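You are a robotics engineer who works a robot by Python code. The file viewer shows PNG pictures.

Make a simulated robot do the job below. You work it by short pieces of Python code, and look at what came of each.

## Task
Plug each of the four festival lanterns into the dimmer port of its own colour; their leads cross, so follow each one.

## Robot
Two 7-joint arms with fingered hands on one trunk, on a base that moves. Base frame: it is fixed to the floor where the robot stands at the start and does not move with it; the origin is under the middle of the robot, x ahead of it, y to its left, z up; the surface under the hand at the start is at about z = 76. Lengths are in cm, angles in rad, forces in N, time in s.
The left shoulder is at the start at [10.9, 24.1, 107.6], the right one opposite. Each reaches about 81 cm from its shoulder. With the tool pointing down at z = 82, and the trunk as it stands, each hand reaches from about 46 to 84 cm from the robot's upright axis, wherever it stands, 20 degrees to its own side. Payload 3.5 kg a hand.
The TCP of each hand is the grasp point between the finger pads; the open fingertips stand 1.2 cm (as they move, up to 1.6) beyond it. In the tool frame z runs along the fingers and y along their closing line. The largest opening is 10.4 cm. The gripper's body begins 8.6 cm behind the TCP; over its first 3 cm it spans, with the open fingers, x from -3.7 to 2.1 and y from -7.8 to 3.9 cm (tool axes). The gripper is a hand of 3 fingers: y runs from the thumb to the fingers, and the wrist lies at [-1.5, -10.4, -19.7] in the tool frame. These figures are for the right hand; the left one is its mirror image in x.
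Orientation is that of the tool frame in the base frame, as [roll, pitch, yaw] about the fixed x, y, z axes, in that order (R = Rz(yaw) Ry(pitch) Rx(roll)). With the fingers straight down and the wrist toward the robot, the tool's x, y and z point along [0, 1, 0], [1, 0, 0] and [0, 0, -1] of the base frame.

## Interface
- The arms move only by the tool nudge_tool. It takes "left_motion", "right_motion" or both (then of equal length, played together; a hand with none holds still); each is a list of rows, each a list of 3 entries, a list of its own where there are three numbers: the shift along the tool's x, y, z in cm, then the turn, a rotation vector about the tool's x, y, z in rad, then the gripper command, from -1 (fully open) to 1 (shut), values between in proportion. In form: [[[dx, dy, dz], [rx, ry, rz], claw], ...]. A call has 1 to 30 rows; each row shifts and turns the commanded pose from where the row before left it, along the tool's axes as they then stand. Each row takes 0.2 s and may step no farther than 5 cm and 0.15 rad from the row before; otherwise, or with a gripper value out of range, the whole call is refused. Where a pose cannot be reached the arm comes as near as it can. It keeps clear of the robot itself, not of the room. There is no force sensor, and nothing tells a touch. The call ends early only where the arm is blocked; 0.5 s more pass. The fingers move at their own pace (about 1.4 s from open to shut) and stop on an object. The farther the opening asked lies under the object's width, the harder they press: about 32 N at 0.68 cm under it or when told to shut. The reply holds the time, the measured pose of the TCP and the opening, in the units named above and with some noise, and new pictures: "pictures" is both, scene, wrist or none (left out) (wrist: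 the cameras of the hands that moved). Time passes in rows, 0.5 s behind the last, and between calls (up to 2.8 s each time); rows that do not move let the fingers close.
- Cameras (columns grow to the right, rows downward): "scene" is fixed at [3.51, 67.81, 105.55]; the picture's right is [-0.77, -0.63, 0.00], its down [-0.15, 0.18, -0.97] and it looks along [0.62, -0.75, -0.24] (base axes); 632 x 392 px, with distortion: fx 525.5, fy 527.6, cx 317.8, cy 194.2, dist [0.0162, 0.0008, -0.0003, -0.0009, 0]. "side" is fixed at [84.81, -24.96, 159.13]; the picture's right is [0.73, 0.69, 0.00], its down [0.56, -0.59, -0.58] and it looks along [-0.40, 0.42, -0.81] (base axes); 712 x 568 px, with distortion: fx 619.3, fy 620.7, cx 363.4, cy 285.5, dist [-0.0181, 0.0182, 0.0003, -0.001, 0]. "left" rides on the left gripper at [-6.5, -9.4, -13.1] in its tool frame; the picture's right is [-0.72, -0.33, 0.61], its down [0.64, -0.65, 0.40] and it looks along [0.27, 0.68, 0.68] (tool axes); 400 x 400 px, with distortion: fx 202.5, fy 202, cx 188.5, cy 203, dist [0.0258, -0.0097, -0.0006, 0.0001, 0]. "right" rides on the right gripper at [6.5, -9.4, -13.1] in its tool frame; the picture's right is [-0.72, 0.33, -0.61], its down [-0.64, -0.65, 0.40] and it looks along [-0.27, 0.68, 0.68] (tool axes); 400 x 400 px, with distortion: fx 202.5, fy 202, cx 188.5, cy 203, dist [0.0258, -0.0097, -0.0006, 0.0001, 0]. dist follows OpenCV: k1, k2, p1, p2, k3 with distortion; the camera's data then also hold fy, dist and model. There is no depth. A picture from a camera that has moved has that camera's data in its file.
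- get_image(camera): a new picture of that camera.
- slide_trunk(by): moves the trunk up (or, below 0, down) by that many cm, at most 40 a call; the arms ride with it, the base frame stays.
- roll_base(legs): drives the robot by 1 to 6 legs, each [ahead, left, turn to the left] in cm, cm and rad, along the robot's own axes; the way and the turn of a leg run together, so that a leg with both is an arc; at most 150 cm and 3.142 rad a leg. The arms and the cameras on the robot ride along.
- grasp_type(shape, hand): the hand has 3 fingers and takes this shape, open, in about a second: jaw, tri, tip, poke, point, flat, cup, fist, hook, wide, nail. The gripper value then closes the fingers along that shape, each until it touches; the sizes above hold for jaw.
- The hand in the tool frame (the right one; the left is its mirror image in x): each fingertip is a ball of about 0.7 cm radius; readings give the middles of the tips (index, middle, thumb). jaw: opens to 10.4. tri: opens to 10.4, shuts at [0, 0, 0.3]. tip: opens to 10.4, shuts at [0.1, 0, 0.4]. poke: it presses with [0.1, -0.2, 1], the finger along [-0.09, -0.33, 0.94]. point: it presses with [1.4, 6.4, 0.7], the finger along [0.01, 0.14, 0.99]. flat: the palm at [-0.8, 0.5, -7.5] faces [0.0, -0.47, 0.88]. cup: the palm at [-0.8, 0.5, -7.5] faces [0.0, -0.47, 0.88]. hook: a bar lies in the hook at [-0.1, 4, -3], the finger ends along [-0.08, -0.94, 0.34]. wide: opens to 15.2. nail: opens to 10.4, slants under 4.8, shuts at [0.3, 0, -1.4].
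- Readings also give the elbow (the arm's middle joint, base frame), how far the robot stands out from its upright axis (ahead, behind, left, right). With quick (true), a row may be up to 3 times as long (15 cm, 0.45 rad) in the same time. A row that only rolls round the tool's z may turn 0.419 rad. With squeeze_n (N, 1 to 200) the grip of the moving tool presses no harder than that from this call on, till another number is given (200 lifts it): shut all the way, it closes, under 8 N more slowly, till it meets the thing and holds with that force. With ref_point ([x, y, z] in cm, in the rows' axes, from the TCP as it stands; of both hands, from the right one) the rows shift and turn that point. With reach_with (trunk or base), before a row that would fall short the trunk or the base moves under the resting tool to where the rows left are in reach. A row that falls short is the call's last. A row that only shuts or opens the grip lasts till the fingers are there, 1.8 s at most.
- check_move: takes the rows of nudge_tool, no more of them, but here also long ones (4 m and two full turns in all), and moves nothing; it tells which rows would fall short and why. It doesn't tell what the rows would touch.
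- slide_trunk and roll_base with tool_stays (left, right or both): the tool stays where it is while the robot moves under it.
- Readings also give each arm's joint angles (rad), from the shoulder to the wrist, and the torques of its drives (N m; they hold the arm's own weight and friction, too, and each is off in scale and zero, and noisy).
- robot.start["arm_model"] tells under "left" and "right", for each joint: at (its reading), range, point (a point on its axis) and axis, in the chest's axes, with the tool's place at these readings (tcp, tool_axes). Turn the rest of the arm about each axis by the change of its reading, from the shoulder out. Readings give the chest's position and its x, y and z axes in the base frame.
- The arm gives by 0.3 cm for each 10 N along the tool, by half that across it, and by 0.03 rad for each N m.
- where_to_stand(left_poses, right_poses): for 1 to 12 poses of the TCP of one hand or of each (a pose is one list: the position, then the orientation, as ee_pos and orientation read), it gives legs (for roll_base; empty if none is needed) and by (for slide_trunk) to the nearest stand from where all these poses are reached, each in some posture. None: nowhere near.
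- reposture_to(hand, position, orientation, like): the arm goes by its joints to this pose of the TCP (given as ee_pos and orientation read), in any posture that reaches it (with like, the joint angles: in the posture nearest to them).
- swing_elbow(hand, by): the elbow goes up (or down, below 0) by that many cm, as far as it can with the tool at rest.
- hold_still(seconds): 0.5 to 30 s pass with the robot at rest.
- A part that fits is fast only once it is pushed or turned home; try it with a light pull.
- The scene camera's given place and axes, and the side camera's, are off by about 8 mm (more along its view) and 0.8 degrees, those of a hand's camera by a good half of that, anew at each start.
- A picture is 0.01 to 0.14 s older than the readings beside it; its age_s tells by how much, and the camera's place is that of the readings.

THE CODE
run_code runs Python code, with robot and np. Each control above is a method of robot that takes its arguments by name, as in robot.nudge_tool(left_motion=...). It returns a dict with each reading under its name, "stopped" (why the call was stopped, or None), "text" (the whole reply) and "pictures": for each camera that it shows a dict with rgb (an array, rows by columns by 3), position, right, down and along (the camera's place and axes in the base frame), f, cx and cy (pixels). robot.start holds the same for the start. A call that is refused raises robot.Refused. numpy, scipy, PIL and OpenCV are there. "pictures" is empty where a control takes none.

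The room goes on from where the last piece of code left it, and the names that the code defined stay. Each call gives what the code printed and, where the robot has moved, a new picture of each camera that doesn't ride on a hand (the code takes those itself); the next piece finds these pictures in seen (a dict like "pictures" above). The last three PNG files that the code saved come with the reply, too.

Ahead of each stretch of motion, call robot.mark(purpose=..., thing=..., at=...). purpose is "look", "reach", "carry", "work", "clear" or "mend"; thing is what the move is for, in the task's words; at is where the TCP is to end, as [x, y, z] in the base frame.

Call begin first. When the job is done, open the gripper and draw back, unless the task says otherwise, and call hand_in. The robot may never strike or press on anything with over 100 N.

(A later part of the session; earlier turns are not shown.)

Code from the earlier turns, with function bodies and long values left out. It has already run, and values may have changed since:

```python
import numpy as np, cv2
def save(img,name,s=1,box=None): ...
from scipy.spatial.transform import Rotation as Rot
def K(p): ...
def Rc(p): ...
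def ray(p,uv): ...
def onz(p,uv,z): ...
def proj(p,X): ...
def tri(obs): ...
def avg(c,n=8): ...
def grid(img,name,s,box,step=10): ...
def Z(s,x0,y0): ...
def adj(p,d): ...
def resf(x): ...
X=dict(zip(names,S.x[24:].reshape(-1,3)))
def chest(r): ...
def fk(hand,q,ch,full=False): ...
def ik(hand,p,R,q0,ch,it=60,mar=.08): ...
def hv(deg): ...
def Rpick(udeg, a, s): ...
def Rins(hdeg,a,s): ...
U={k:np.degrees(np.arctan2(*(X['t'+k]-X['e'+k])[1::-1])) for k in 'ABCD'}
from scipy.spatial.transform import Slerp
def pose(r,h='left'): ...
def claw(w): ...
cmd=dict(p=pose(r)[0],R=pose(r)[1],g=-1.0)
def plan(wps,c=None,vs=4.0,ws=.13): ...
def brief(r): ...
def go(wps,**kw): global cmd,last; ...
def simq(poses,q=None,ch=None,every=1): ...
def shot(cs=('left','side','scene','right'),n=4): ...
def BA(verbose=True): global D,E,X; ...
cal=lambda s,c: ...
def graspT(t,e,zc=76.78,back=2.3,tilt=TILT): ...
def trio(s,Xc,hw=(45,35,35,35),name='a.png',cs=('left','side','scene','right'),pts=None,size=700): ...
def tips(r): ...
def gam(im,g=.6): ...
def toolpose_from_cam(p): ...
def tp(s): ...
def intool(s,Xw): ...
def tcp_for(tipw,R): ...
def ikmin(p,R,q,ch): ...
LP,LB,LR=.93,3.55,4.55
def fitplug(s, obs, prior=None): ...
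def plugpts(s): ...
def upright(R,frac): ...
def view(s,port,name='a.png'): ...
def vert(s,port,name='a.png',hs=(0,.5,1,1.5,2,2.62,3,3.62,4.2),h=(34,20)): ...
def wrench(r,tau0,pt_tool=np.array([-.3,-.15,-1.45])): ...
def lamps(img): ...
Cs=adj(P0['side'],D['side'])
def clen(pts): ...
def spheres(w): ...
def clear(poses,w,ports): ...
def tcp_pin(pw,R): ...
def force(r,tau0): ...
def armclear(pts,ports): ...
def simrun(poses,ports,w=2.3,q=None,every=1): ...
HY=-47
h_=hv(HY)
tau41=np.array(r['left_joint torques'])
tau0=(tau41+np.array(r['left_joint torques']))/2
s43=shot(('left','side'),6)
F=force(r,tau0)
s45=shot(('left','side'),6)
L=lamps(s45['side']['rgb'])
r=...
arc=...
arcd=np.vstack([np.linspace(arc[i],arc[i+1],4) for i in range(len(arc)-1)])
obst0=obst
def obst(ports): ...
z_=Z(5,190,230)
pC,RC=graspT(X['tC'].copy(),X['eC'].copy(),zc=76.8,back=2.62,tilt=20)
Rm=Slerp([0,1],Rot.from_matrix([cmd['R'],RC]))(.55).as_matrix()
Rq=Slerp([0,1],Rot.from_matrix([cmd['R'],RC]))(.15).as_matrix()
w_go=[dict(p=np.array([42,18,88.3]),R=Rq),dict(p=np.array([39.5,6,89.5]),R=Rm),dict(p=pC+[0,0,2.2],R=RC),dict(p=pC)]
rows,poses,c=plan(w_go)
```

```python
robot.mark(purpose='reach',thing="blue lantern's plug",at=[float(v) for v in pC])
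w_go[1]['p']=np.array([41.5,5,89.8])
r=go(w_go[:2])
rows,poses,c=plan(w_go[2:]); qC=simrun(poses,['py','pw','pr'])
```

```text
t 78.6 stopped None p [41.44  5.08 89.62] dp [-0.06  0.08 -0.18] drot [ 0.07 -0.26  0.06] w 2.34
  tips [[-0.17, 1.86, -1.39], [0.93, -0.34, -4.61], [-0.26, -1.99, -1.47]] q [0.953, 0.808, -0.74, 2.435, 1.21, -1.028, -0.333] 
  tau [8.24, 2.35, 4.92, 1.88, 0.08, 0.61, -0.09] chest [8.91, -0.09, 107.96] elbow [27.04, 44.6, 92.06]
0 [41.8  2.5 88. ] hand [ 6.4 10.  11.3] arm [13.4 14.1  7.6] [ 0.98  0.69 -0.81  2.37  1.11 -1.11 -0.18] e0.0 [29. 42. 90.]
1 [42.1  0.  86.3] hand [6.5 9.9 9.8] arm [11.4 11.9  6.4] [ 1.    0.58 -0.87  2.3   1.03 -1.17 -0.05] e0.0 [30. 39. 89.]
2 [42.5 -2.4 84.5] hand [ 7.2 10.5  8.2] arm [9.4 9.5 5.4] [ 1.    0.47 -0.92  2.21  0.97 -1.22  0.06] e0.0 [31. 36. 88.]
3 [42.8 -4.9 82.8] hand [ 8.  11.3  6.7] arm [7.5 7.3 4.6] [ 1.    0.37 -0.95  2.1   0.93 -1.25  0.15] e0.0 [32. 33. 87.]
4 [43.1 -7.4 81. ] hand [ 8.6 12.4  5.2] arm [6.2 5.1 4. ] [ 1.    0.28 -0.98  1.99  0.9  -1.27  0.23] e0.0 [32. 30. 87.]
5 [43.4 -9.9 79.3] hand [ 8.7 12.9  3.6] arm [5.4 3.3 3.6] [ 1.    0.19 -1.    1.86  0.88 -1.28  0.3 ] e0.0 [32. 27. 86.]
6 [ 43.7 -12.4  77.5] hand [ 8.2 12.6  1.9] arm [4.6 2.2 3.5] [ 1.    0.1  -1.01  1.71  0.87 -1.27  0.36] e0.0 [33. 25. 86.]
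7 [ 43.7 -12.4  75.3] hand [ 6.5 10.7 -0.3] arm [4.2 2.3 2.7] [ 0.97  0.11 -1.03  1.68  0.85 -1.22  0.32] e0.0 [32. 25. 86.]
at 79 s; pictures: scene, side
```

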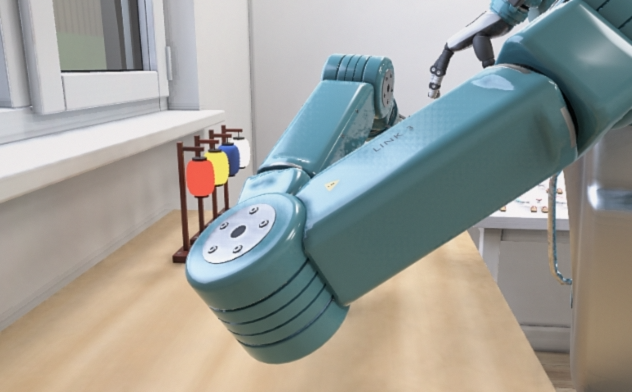

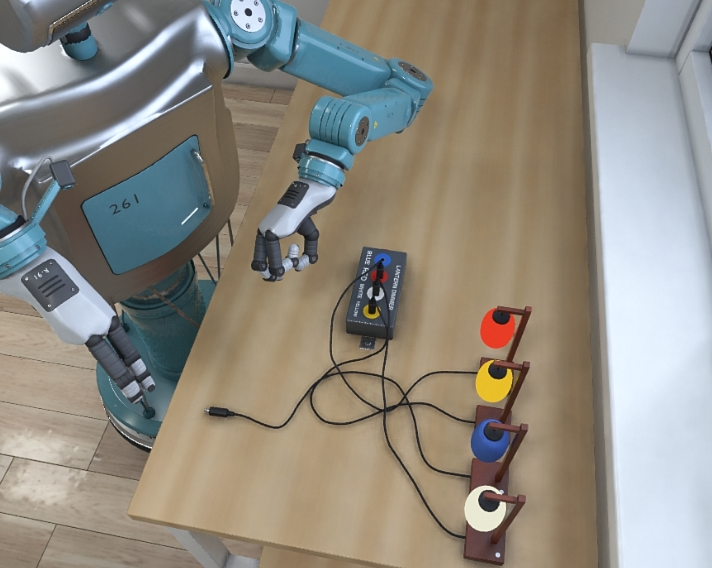

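```python
r=robot.swing_elbow(hand='left',by=4); last=r; brief(r)
r=go([w_go[2]])
s47=shot(); print(tips(r),lamps(s47['side']['rgb']))
trio(s47,(X['tC']+X['eC'])/2,hw=(50,35,35,35),pts=np.vstack([tips(r),X['tC'],X['eC']]))
```

```text
t 79.6 stopped None p [41.47  5.12 89.6 ] dp [-0.03  0.12 -0.2 ] drot [ 0.16 -0.13  0.04] w 2.34
  tips [[-0.17, 1.86, -1.39], [0.93, -0.34, -4.61], [-0.26, -1.99, -1.47]] q [1.133, 0.918, -0.955, 2.433, 1.215, -0.864, -0.265] 
  tau [8.67, 1.2, 5.47, 0.8, 0.07, 0.58, -0.13] chest [8.88, -0.06, 108.11] elbow [27.47, 46.67, 96.48]
t 81.4 stopped None p [ 43.51 -12.29  77.23] dp [-0.22  0.09 -0.29] drot [-0.12  0.12 -0.13] w 2.34
  tips [[-0.17, 1.86, -1.39], [0.93, -0.34, -4.61], [-0.26, -1.99, -1.47]] q [1.105, 0.164, -1.15, 1.716, 0.944, -1.155, 0.445] 
  tau [11.04, -4.34, 5.15, 2.82, 0.13, 0.52, -0.11] chest [8.87, -0.03, 108.13] elbow [34.08, 26.67, 88.95]
[[ 44.85 -13.62  78.59]
 [ 42.57 -10.51  78.7 ]] {'red': array([234.,  60.,  37.]), 'yellow': array([234., 193.,  41.]), 'blue': array([ 49.,  73., 131.]), 'white': array([235., 235., 213.])}
left x0,y0,s 141 192 7
side x0,y0,s 184 377 10
scene x0,y0,s 394 202 10
right x0,y0,s 23 215 10
at 81 s; pictures: scene, side, a.png
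```

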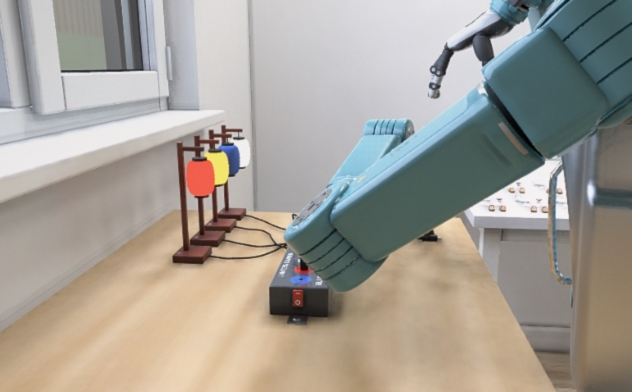

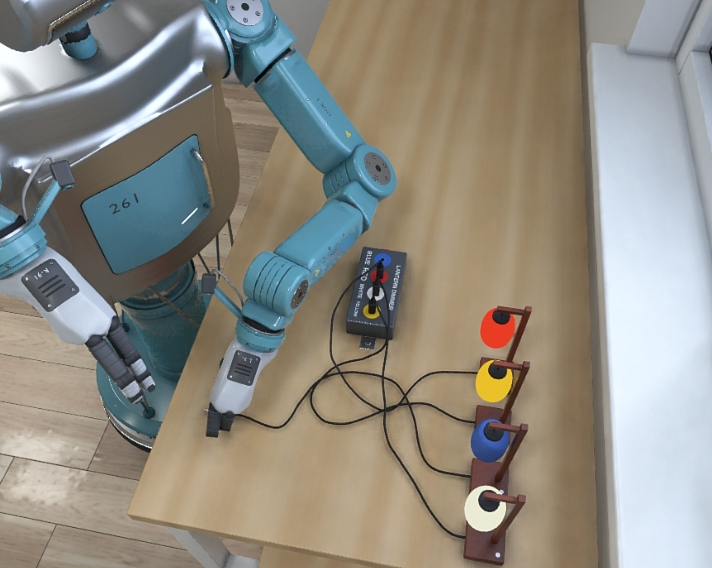

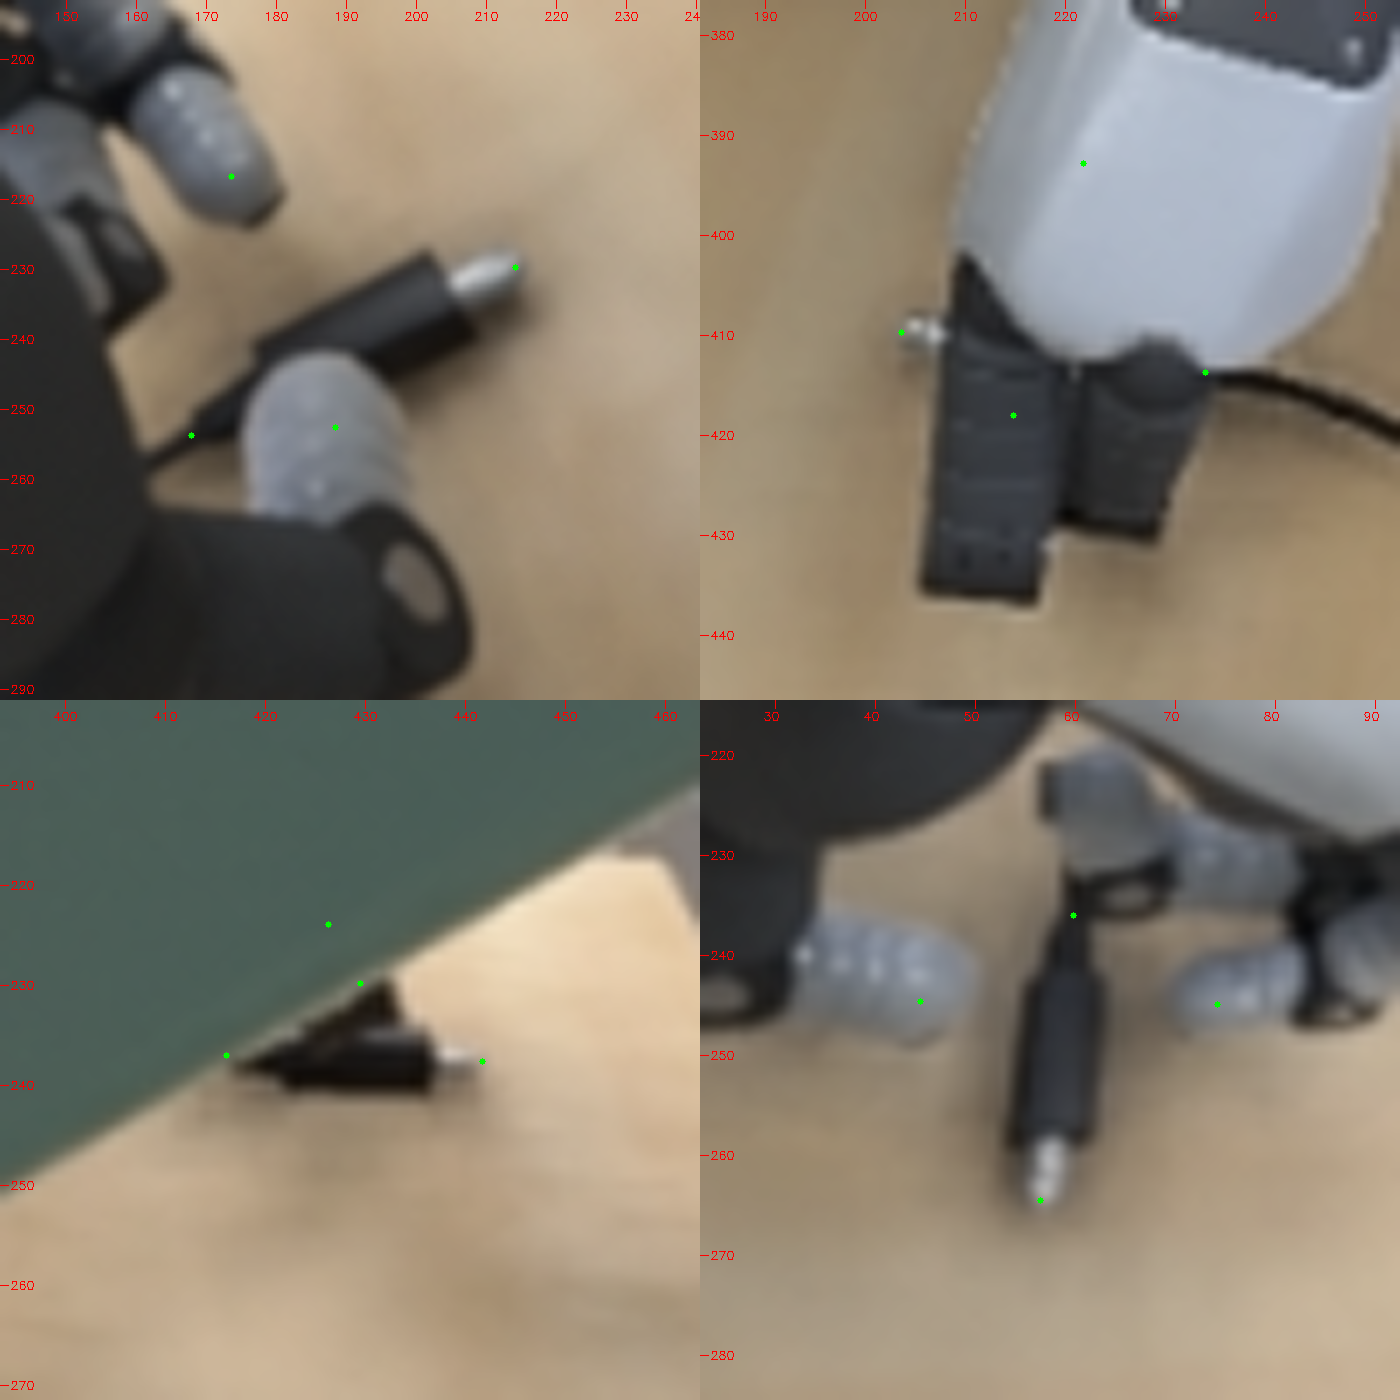

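```python
r=go([dict(p=pC+[.1,0,.7]),dict(p=pC+[.1,0,.12])])
s48=shot(('left','scene')); print(tips(r)); trio(s48,(X['tC']+X['eC'])/2,hw=(50,35),cs=('left','scene'),pts=np.vstack([tips(r),X['tC'],X['eC']]))
```

```text
t 82.1 stopped None p [ 43.67 -12.3   75.4 ] dp [-0.16  0.08 -0.04] drot [-0.28 -0.13 -0.26] w 2.33
  tips [[-0.17, 1.86, -1.39], [0.93, -0.34, -4.61], [-0.26, -1.99, -1.47]] q [1.075, 0.164, -1.166, 1.679, 0.929, -1.11, 0.41] 
  tau [11.23, -3.55, 4.16, 2.91, 0.03, 0.18, -0.13] chest [8.86, -0.05, 108.13] elbow [33.84, 26.71, 88.08]
[[ 45.   -13.63  76.77]
 [ 42.73 -10.52  76.86]]
left x0,y0,s 136 181 7
scene x0,y0,s 394 202 10
at 82 s; pictures: scene, side, a.png
```

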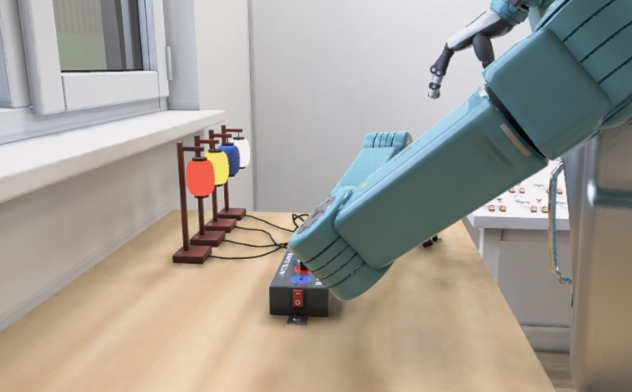

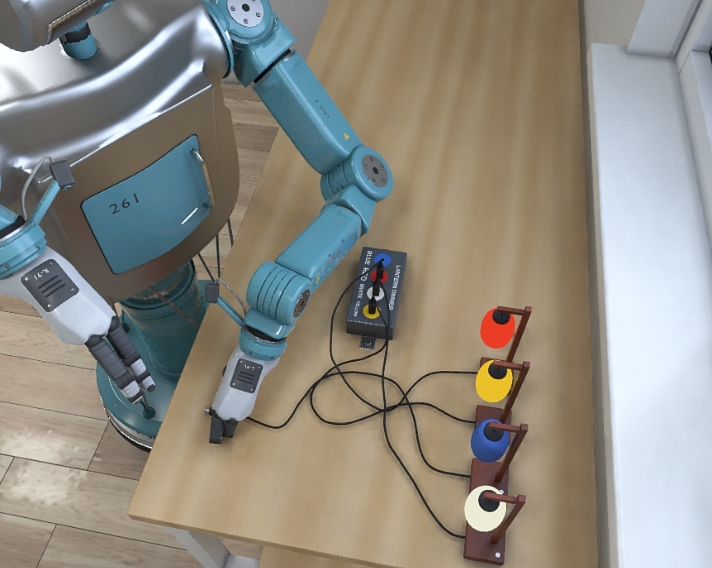

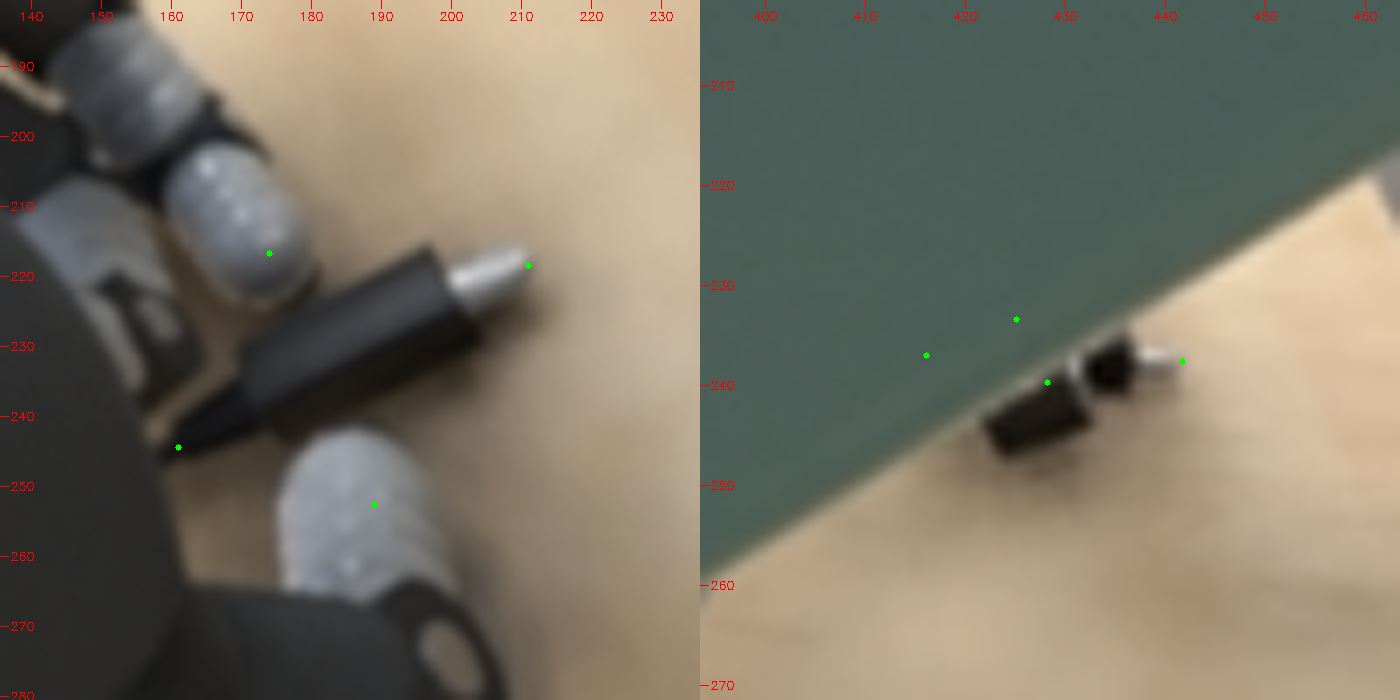

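```python
r=go([dict(p=cmd['p']+.12*hv(U['C'])+[0,0,-.14]),dict(g=1.0)],squeeze_n=5)
if .6<r['left_grip_width']<1.9:
    robot.mark(purpose='carry',thing="blue lantern's plug",at=[float(v) for v in X['pb']+[.8,-1.1,1.5]])
    r=go([dict(p=cmd['p']+[0,0,3.2],n=4)])
    s49=shot(); trio(s49,tips(r).mean(0),hw=(35,35,35,35),pts=tips(r))
```

```text
t 83.2 stopped None p [ 43.57 -12.47  75.31] dp [-0.16 -0.02  0.01] drot [-0.3  -0.29 -0.17] w 0.87
  tips [[-0.21, 0.93, -1.32], [0.93, -0.34, -4.61], [-0.27, -1.36, -1.52]] q [1.073, 0.162, -1.168, 1.679, 0.923, -1.11, 0.414] 
  tau [10.17, -2.25, 3.78, 2.39, -0.15, -0.16, -0.14] chest [8.85, -0.06, 108.13] elbow [33.68, 26.13, 87.66]
t 84.7 stopped None p [ 43.51 -12.44  78.34] dp [-0.22  0.01 -0.16] drot [-0.17 -0.19 -0.17] w 0.66
  tips [[-0.42, 0.88, -1.3], [0.97, -0.28, -5.41], [-0.23, -1.23, -1.49]] q [1.115, 0.161, -1.138, 1.73, 0.946, -1.175, 0.454] 
  tau [12.64, -3.9, 5.63, 3.18, 0.22, 0.34, -0.11] chest [8.88, -0.06, 108.12] elbow [34.86, 26.49, 89.37]
left x0,y0,s 148 197 10
side x0,y0,s 180 367 10
scene x0,y0,s 394 186 10
right x0,y0,s 26 209 10
at 85 s; pictures: scene, side, a.png
```

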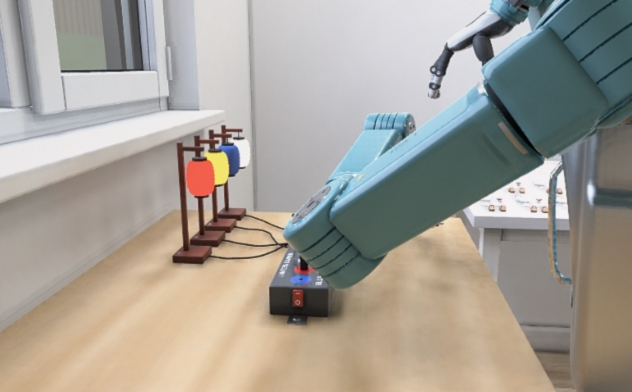

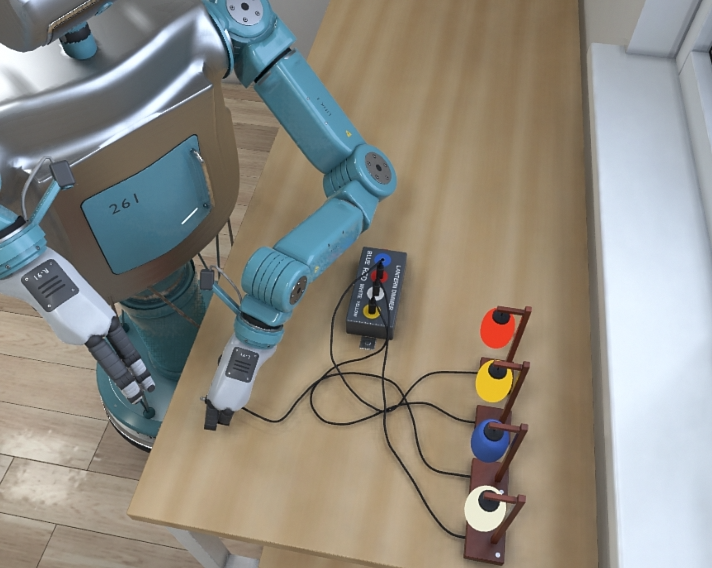

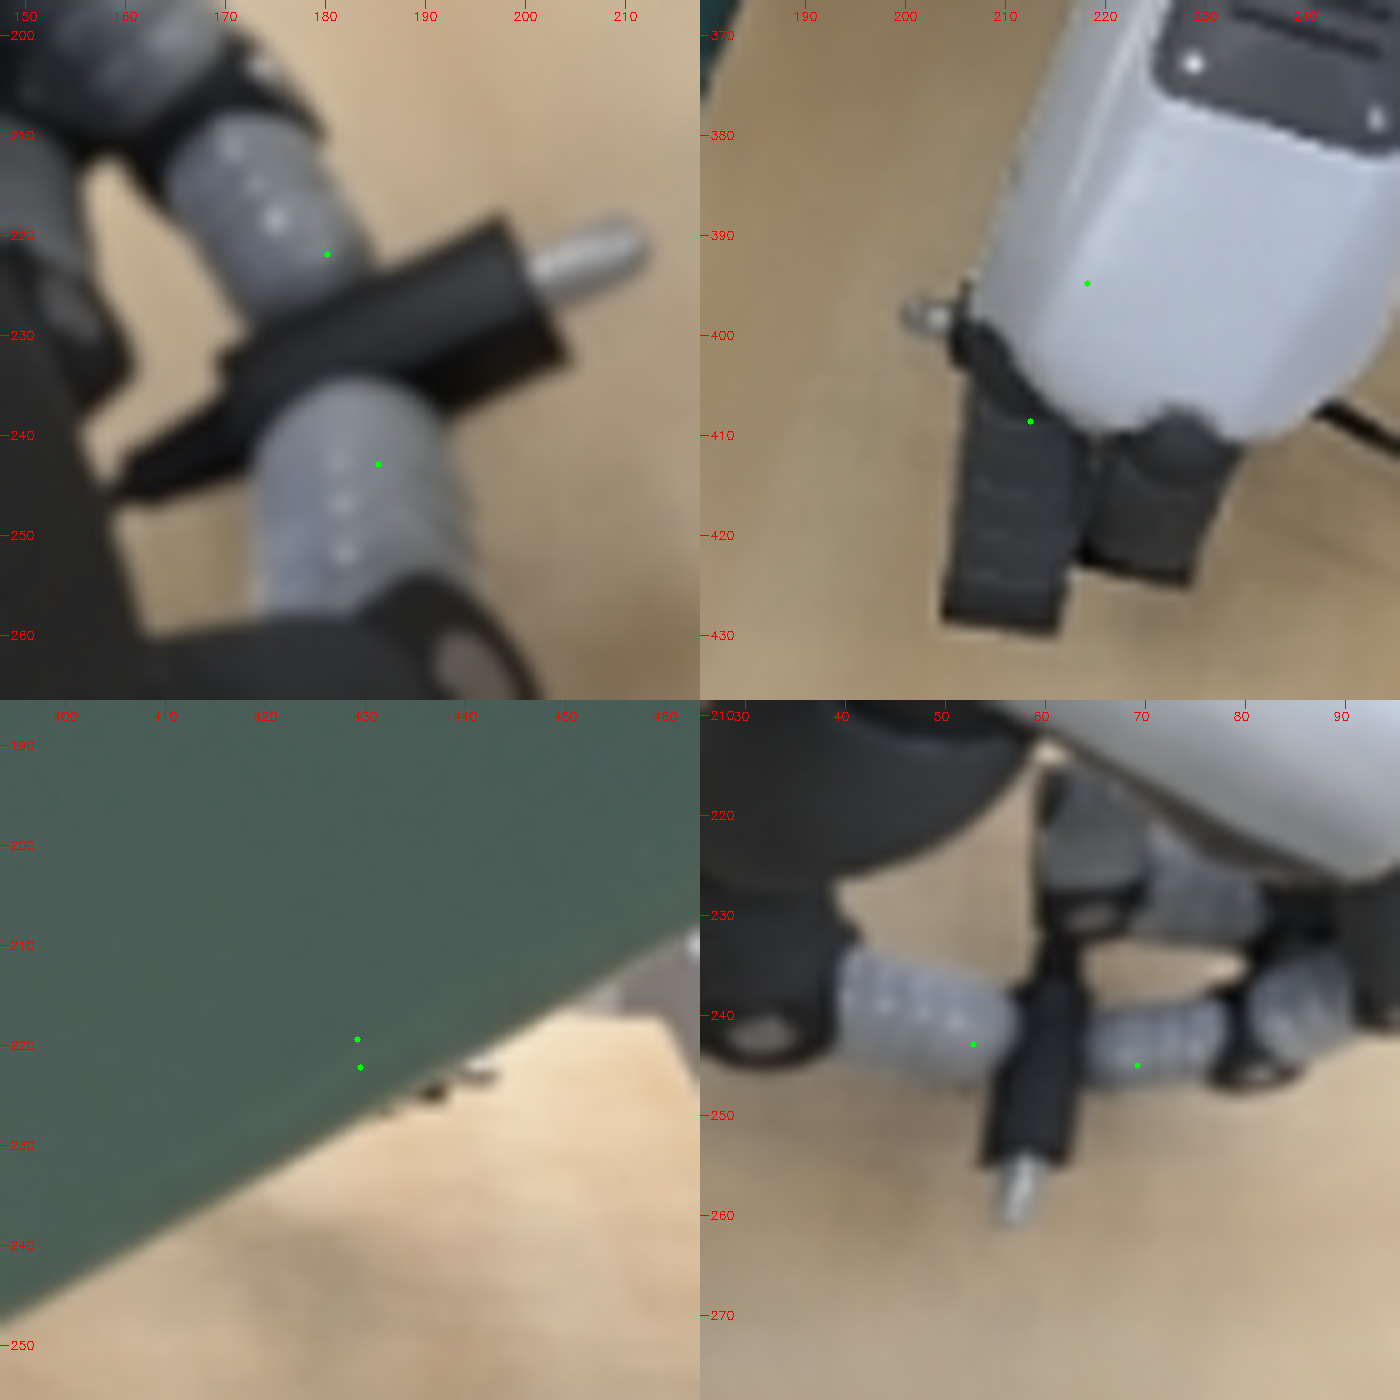

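```python
zl,zs,zc_,zr=Z(10,148,197),Z(10,180,367),Z(10,394,186),Z(10,26,209)
pm=np.array(last['left_fingertips'])[[0,2]].mean(0)
TIP,AX=fitplug(s49,[('left',zl(650,237),0,.6),('left',zl(536,286),LP,.5),('left',zl(118,485),LR,1),('side',zs(200,314),0,.7),('scene',zc_(497,372),0,.8),('right',zr(313,525),0,1.),('right',zr(324,460),LP,1.),('right',zr(355,290),LB,1.)],pm)
Ri=Rins(HY,22,-1); print(Ri@AX); Ri=upright(Ri,.5)
sl=Slerp([0,1],Rot.from_matrix([cmd['R'],Ri]))
R1,R2=sl(.38).as_matrix(),sl(.78).as_matrix()
wps=[dict(p=tcp_pin([45.5,1,88.3],R1),R=R1),dict(p=tcp_pin([45,14,90.3],R2),R=R2),dict(p=tcp_for(X['pb']+[-.2,-.2,6],Ri),R=Ri),dict(p=tcp_for(X['pb']+[0,0,1.6],Ri),n=3)]
rows,poses,c=plan(wps); simrun(poses,['py','pw','pr'],w=1)
print([round(float(np.linalg.norm(obst(['py','pw','pr'])-(p+R@TIP),axis=1).min()),1) for p,R in poses])
print(robot.check_move(left_motion=rows)['text'])
```

```text
res [-0.67  0.27  0.29  0.48  0.36 -0.56 -0.56  0.31  0.6  -0.86  0.37  0.15  0.47  0.11  0.54 -0.37 -0.89  0.17] 
tip [-2.79 -0.4  -0.47] axis [ 0.94  0.06 -0.34] world tip [ 41.39 -13.42  79.67] world axis [0.85 0.53 0.  ]
[-0.02 -0.07  1.  ]
0 [ 44.1 -10.3  79.9] hand [ 9.3 13.5  4.3] arm [5.5 5.  6.8] [ 1.14  0.23 -1.13  1.82  0.96 -1.17  0.38] e0.0 [35. 28. 90.]
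1 [44.5 -8.1 81.3] hand [ 8.7 12.5  5.7] arm [6.1 6.8 7.5] [ 1.15  0.31 -1.11  1.91  0.98 -1.15  0.29] e0.0 [35. 31. 90.]
2 [44.9 -6.  82.8] hand [ 7.4 11.1  6.9] arm [7.1 8.8 8.2] [ 1.16  0.4  -1.09  1.99  1.01 -1.12  0.18] e0.0 [34. 33. 91.]
3 [45.3 -3.8 84.2] hand [ 6.2 10.   8.1] arm [ 8.5 10.7  9. ] [ 1.17  0.48 -1.07  2.06  1.05 -1.08  0.07] e0.0 [34. 36. 92.]
4 [45.7 -1.6 85.6] hand [5.3 9.3 9.3] arm [ 9.9 12.5  9.9] [ 1.18  0.57 -1.04  2.12  1.11 -1.03 -0.06] e0.0 [33. 38. 93.]
5 [46.1  0.5 87. ] hand [ 4.5  8.6 10.6] arm [11.2 14.  10.9] [ 1.18  0.66 -1.01  2.16  1.18 -0.97 -0.21] e0.0 [32. 41. 94.]
6 [46.1  2.3 87.4] hand [ 3.5  7.9 10.8] arm [11.6 14.9 11.4] [ 1.16  0.74 -1.    2.2   1.23 -0.91 -0.36] e0.0 [31. 43. 94.]
7 [46.1  4.1 87.8] hand [ 2.9  7.5 11.1] arm [11.5 15.6 12. ] [ 1.14  0.83 -0.98  2.23  1.31 -0.84 -0.54] e0.0 [29. 45. 95.]
8 [46.1  5.9 88.2] hand [ 2.4  7.5 11.4] arm [11.7 16.  12.7] [ 1.11  0.91 -0.96  2.25  1.42 -0.77 -0.74] e0.0 [27. 46. 96.]
9 [46.   7.7 88.5] hand [ 2.   7.6 11.6] arm [12.1 16.  13.5] [ 1.07  0.99 -0.93  2.25  1.55 -0.71 -0.98] e0.0 [25. 48. 96.]
10 [46.   9.5 88.9] hand [ 2.   7.9 12. ] arm [12.7 15.8 14.2] [ 1.02  1.07 -0.89  2.25  1.72 -0.67 -1.24] e0.0 [24. 49. 97.]
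11 [46.  11.3 89.3] hand [ 2.   8.2 12.3] arm [13.4 15.8 14.8] [ 0.96  1.13 -0.83  2.23  1.9  -0.67 -1.53] e0.0 [22. 50. 98.]
12 [46.  13.1 89.7] hand [ 2.4  8.6 12.6] arm [14.4 16.  15.2] [ 0.87  1.18 -0.75  2.21  2.07 -0.7  -1.81] e0.0 [20. 51. 98.]
13 [45.5 15.1 89.4] hand [ 2.   8.3 11.7] arm [15.4 15.9 15.8] [ 0.75  1.24 -0.66  2.18  2.23 -0.73 -2.1 ] e0.0 [18. 52. 99.]
14 [45.  17.  89.1] hand [ 2.3  8.  10.8] arm [16.6 16.  16.4] [ 0.64  1.28 -0.57  2.14  2.38 -0.79 -2.37] e0.0 [17. 52. 99.]
15 [44.6 19.  88.8] hand [2.6 7.8 9.9] arm [18.  16.4 16.1] [ 0.53  1.33 -0.49  2.09  2.5  -0.87 -2.62] e0.0 [ 16.  53. 100.]
16 [44.1 21.  88.5] hand [3.5 7.6 9.1] arm [19.6 17.1 15.2] [ 0.43  1.36 -0.42  2.03  2.6  -0.96 -2.84] e0.0 [ 15.  53. 101.]
17 [44.2 21.1 87.1] hand [2.7 6.1 7.6] arm [19.  16.1 13.7] [ 0.42  1.33 -0.44  2.01  2.58 -0.96 -2.87] e0.0 [ 15.  53. 100.]
18 [44.2 21.1 85.6] hand [2.3 4.6 6.1] arm [18.5 15.1 12.2] [ 0.41  1.31 -0.46  1.98  2.56 -0.97 -2.89] e0.0 [15. 53. 99.]
19 [44.3 21.2 84.1] hand [2.2 3.2 4.7] arm [18.1 14.2 10.8] [ 0.4   1.28 -0.48  1.95  2.54 -0.98 -2.92] e0.0 [15. 52. 98.]
[17.5, 15.5, 13.6, 11.7, 10.1, 8.7, 7.4, 6.1, 5.0, 4.4, 3.7, 3.2, 2.9, 2.7, 2.5, 2.2, 3.4, 3.4, 3.4, 3.4]
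every row is in reach
left fingertips at the last pose, as now bent (base frame): [[42.7, 21.7, 84.0], [41.3, 25.1, 86.6], [44.2, 23.3, 84.1]]
at 85 s; pictures: scene, side
```

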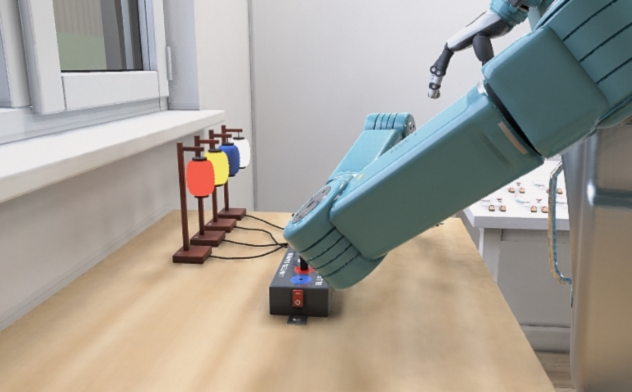

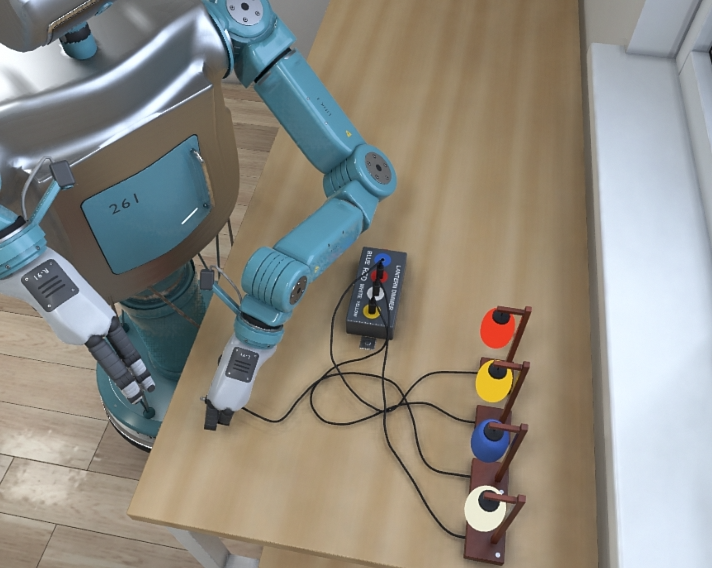

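```python
r=go(wps[:2],squeeze_n=11)
s50=shot(('left','side')); print(lamps(s50['side']['rgb']))
grid(s50['side']['rgb'],'a.png',4,(260,200,540,550),step=20)
save(s50['left']['rgb'],'b.png',3)
```

```text
t 87.7 stopped None p [45.79 13.04 89.41] dp [-0.19 -0.04 -0.24] drot [-0.19 -0.25 -0.05] w 0.64
  tips [[-0.32, 0.89, -1.3], [0.95, -0.19, -5.63], [-0.23, -1.23, -1.49]] q [0.843, 1.18, -0.726, 2.217, 2.056, -0.688, -1.815] 
  tau [8.31, 4.55, 5.46, 1.78, 0.47, 0.29, -0.02] chest [8.9, -0.07, 108.09] elbow [20.2, 51.06, 97.93]
{'red': array([232.,  60.,  37.]), 'yellow': array([233., 192.,  41.]), 'blue': array([ 48.,  72., 130.]), 'white': array([234., 233., 212.])}
at 88 s; pictures: scene, side, a.png, b.png
```

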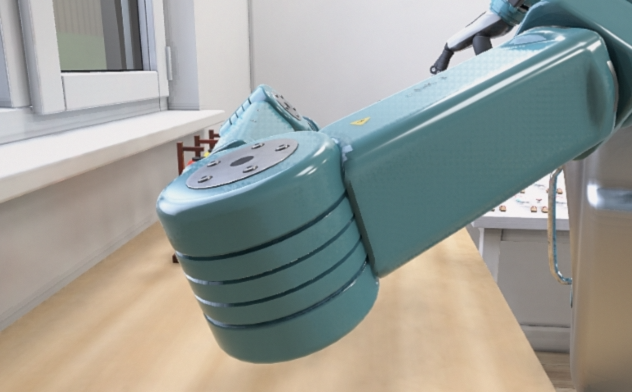

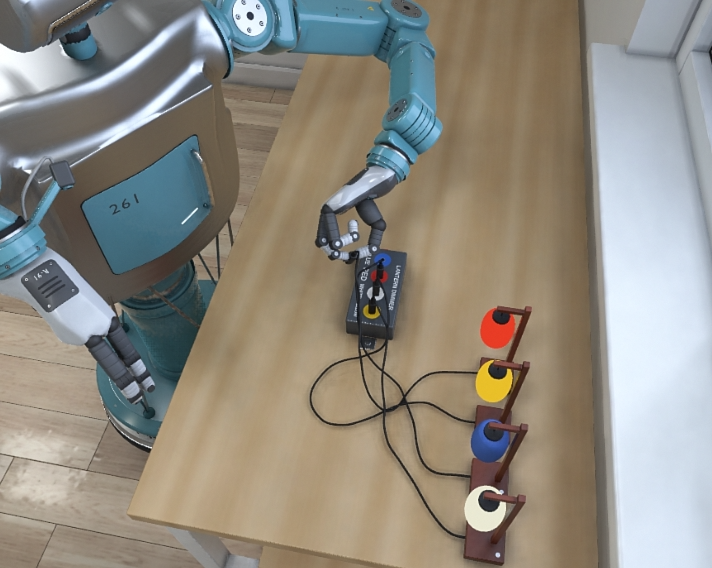

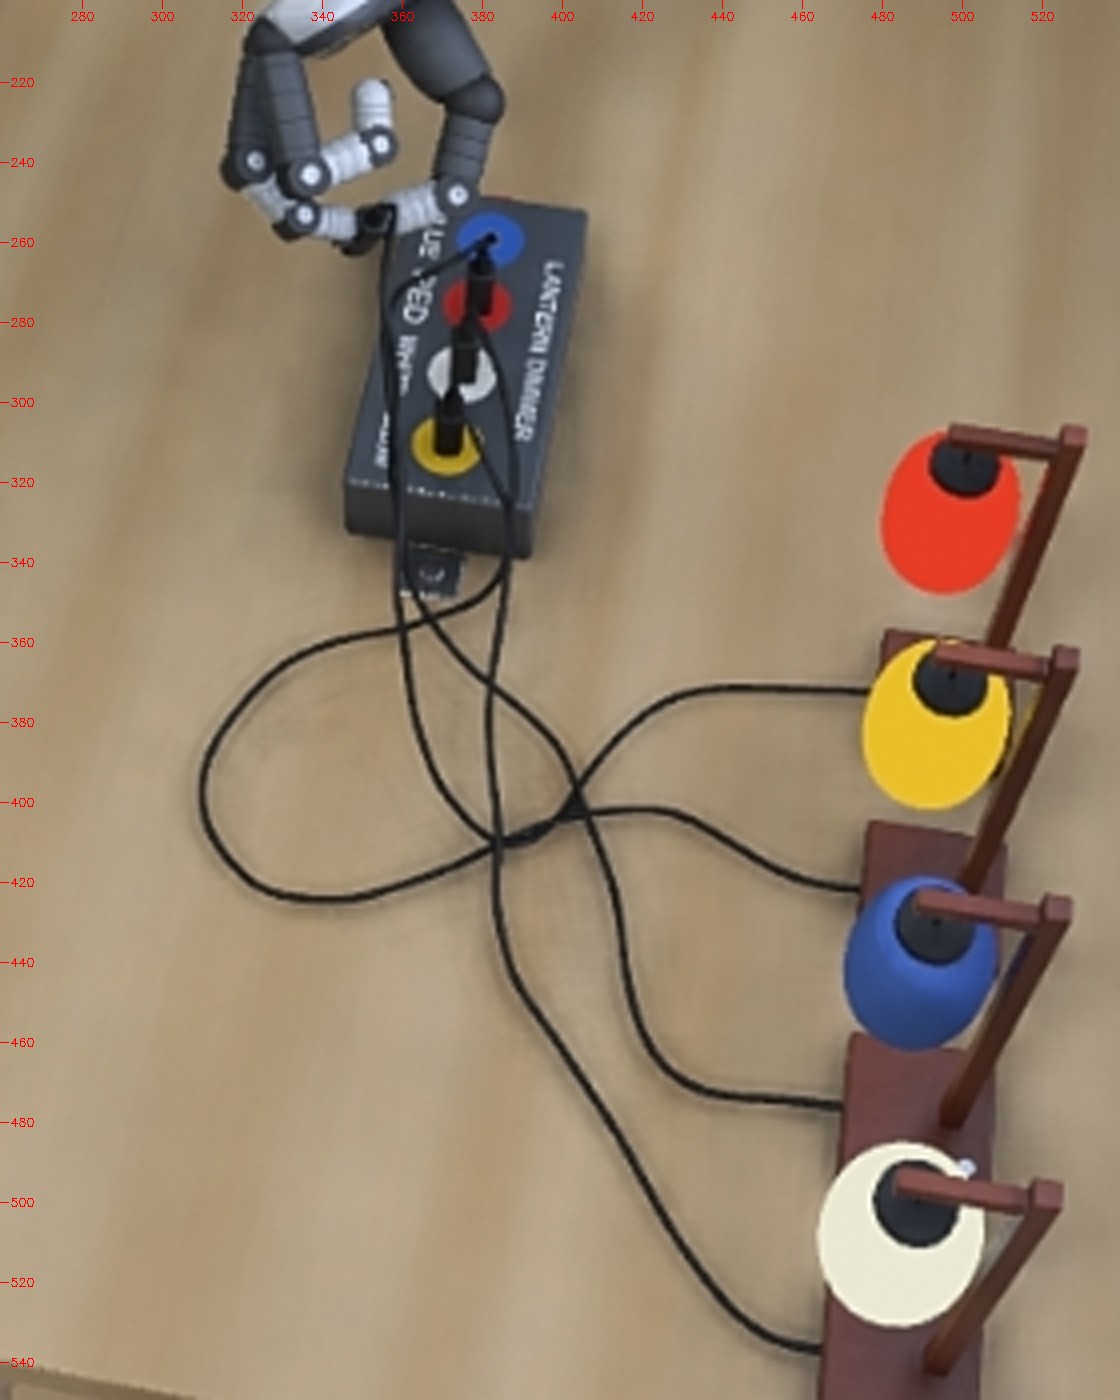

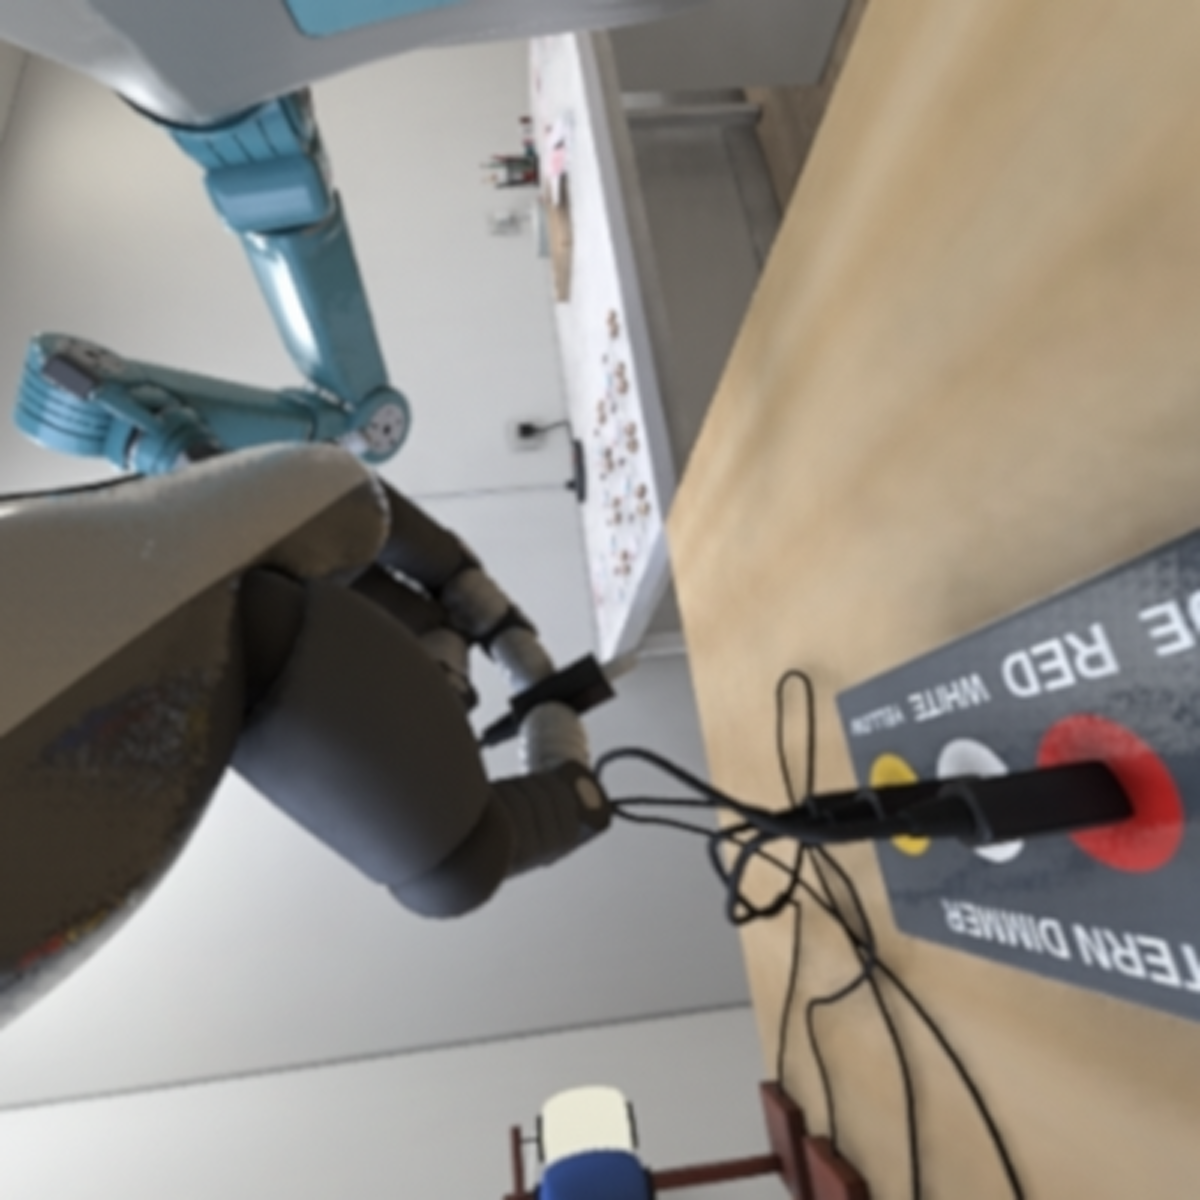

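```python
cl_,cs_=cal(s50,'left'),cal(s50,'side')
Lp=np.array([(800,830),(750,810),(700,780),(660,757),(635,751),(612,756),(598,775),(603,800),(640,802),(715,803)])/3-.5
Sp=np.array([(484,250),(470,252),(440,268),(410,282),(394,298),(389,330),(391,380),(396,450),(398,520),(400,600)])/4+[260,200]-.5
Sd=np.vstack([np.linspace(Sp[i],Sp[i+1],8) for i in range(len(Sp)-1)])
for uv in Lp:
    best=min(((np.abs(np.ravel(res)).sum(),X_) for X_,res in (tri([(cl_,uv),(cs_,s)]) for s in Sd)),key=lambda a:a[0]); print(uv.round(),round(best[0],1),best[1])
print('plug',plugpts(s50),'tips',tips(r))
```

```text
[266. 276.] 0.5 [46.22 18.6  85.21]
[250. 270.] 0.0 [46.29 17.61 85.84]
[233. 260.] 0.0 [49.75 10.37 84.86]
[220. 252.] 0.1 [46.38 14.71 87.11]
[211. 250.] 0.0 [46.69 13.65 87.57]
[204. 252.] 0.1 [47.01 13.2  88.16]
[199. 258.] 0.2 [47.19 13.85 88.66]
[200. 266.] 0.1 [50.67  9.39 88.14]
[213. 267.] 0.0 [47.11 15.53 87.83]
[238. 267.] 0.0 [46.48 16.92 86.38]
plug [[43.99 14.06 87.43]
 [44.32 14.03 88.3 ]
 [45.24 13.95 90.75]
 [45.59 13.92 91.69]] tips [[44.36 13.03 90.15]
 [45.37 14.88 89.86]]
at 88 s; pictures: none, as the robot has not moved
```

```python
r=go([dict(p=tcp_for(X['pb']+[-.3,-.1,6.2],Ri),R=Ri),dict(p=tcp_for(X['pb']+[0,0,1.7],Ri),n=3)])
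s51=shot(('left','side'),10); print(plugpts(s51)[0]-X['pb'],tp(s51)[0]-pose(r)[0],lamps(s51['side']['rgb'])); view(s51,'pb'); tau51=np.array(r['left_joint torques'])
grid(gam(s51['left']['rgb'],.6),'b.png',12,(150,170,260,270))
grid(s51['side']['rgb'],'c.png',4,(260,200,540,550),step=20)
```

```text
t 89.6 stopped None p [44.2  21.29 83.84] dp [-0.1  0.1 -0.4] drot [-0.35  0.07 -0.04] w 0.64
  tips [[-0.35, 0.9, -1.22], [0.95, -0.19, -5.63], [-0.23, -1.23, -1.49]] q [0.243, 1.126, -0.211, 1.953, 2.36, -1.086, -2.777] 
  tau [6.54, 8.23, 5.26, 2.17, 0.75, -0.09, -0.04] chest [8.92, -0.01, 108.1] elbow [13.41, 51.07, 93.99]
[0.03 0.04 1.39] [ 0.13 -0.04  0.1 ] {'red': array([234.,  61.,  37.]), 'yellow': array([235., 193.,  41.]), 'blue': array([ 49.,  73., 131.]), 'white': array([236., 235., 214.])}
left Z(14,171,195)
side Z(21,363,230)
at 90 s; pictures: scene, side, a.png, b.png, c.png
```

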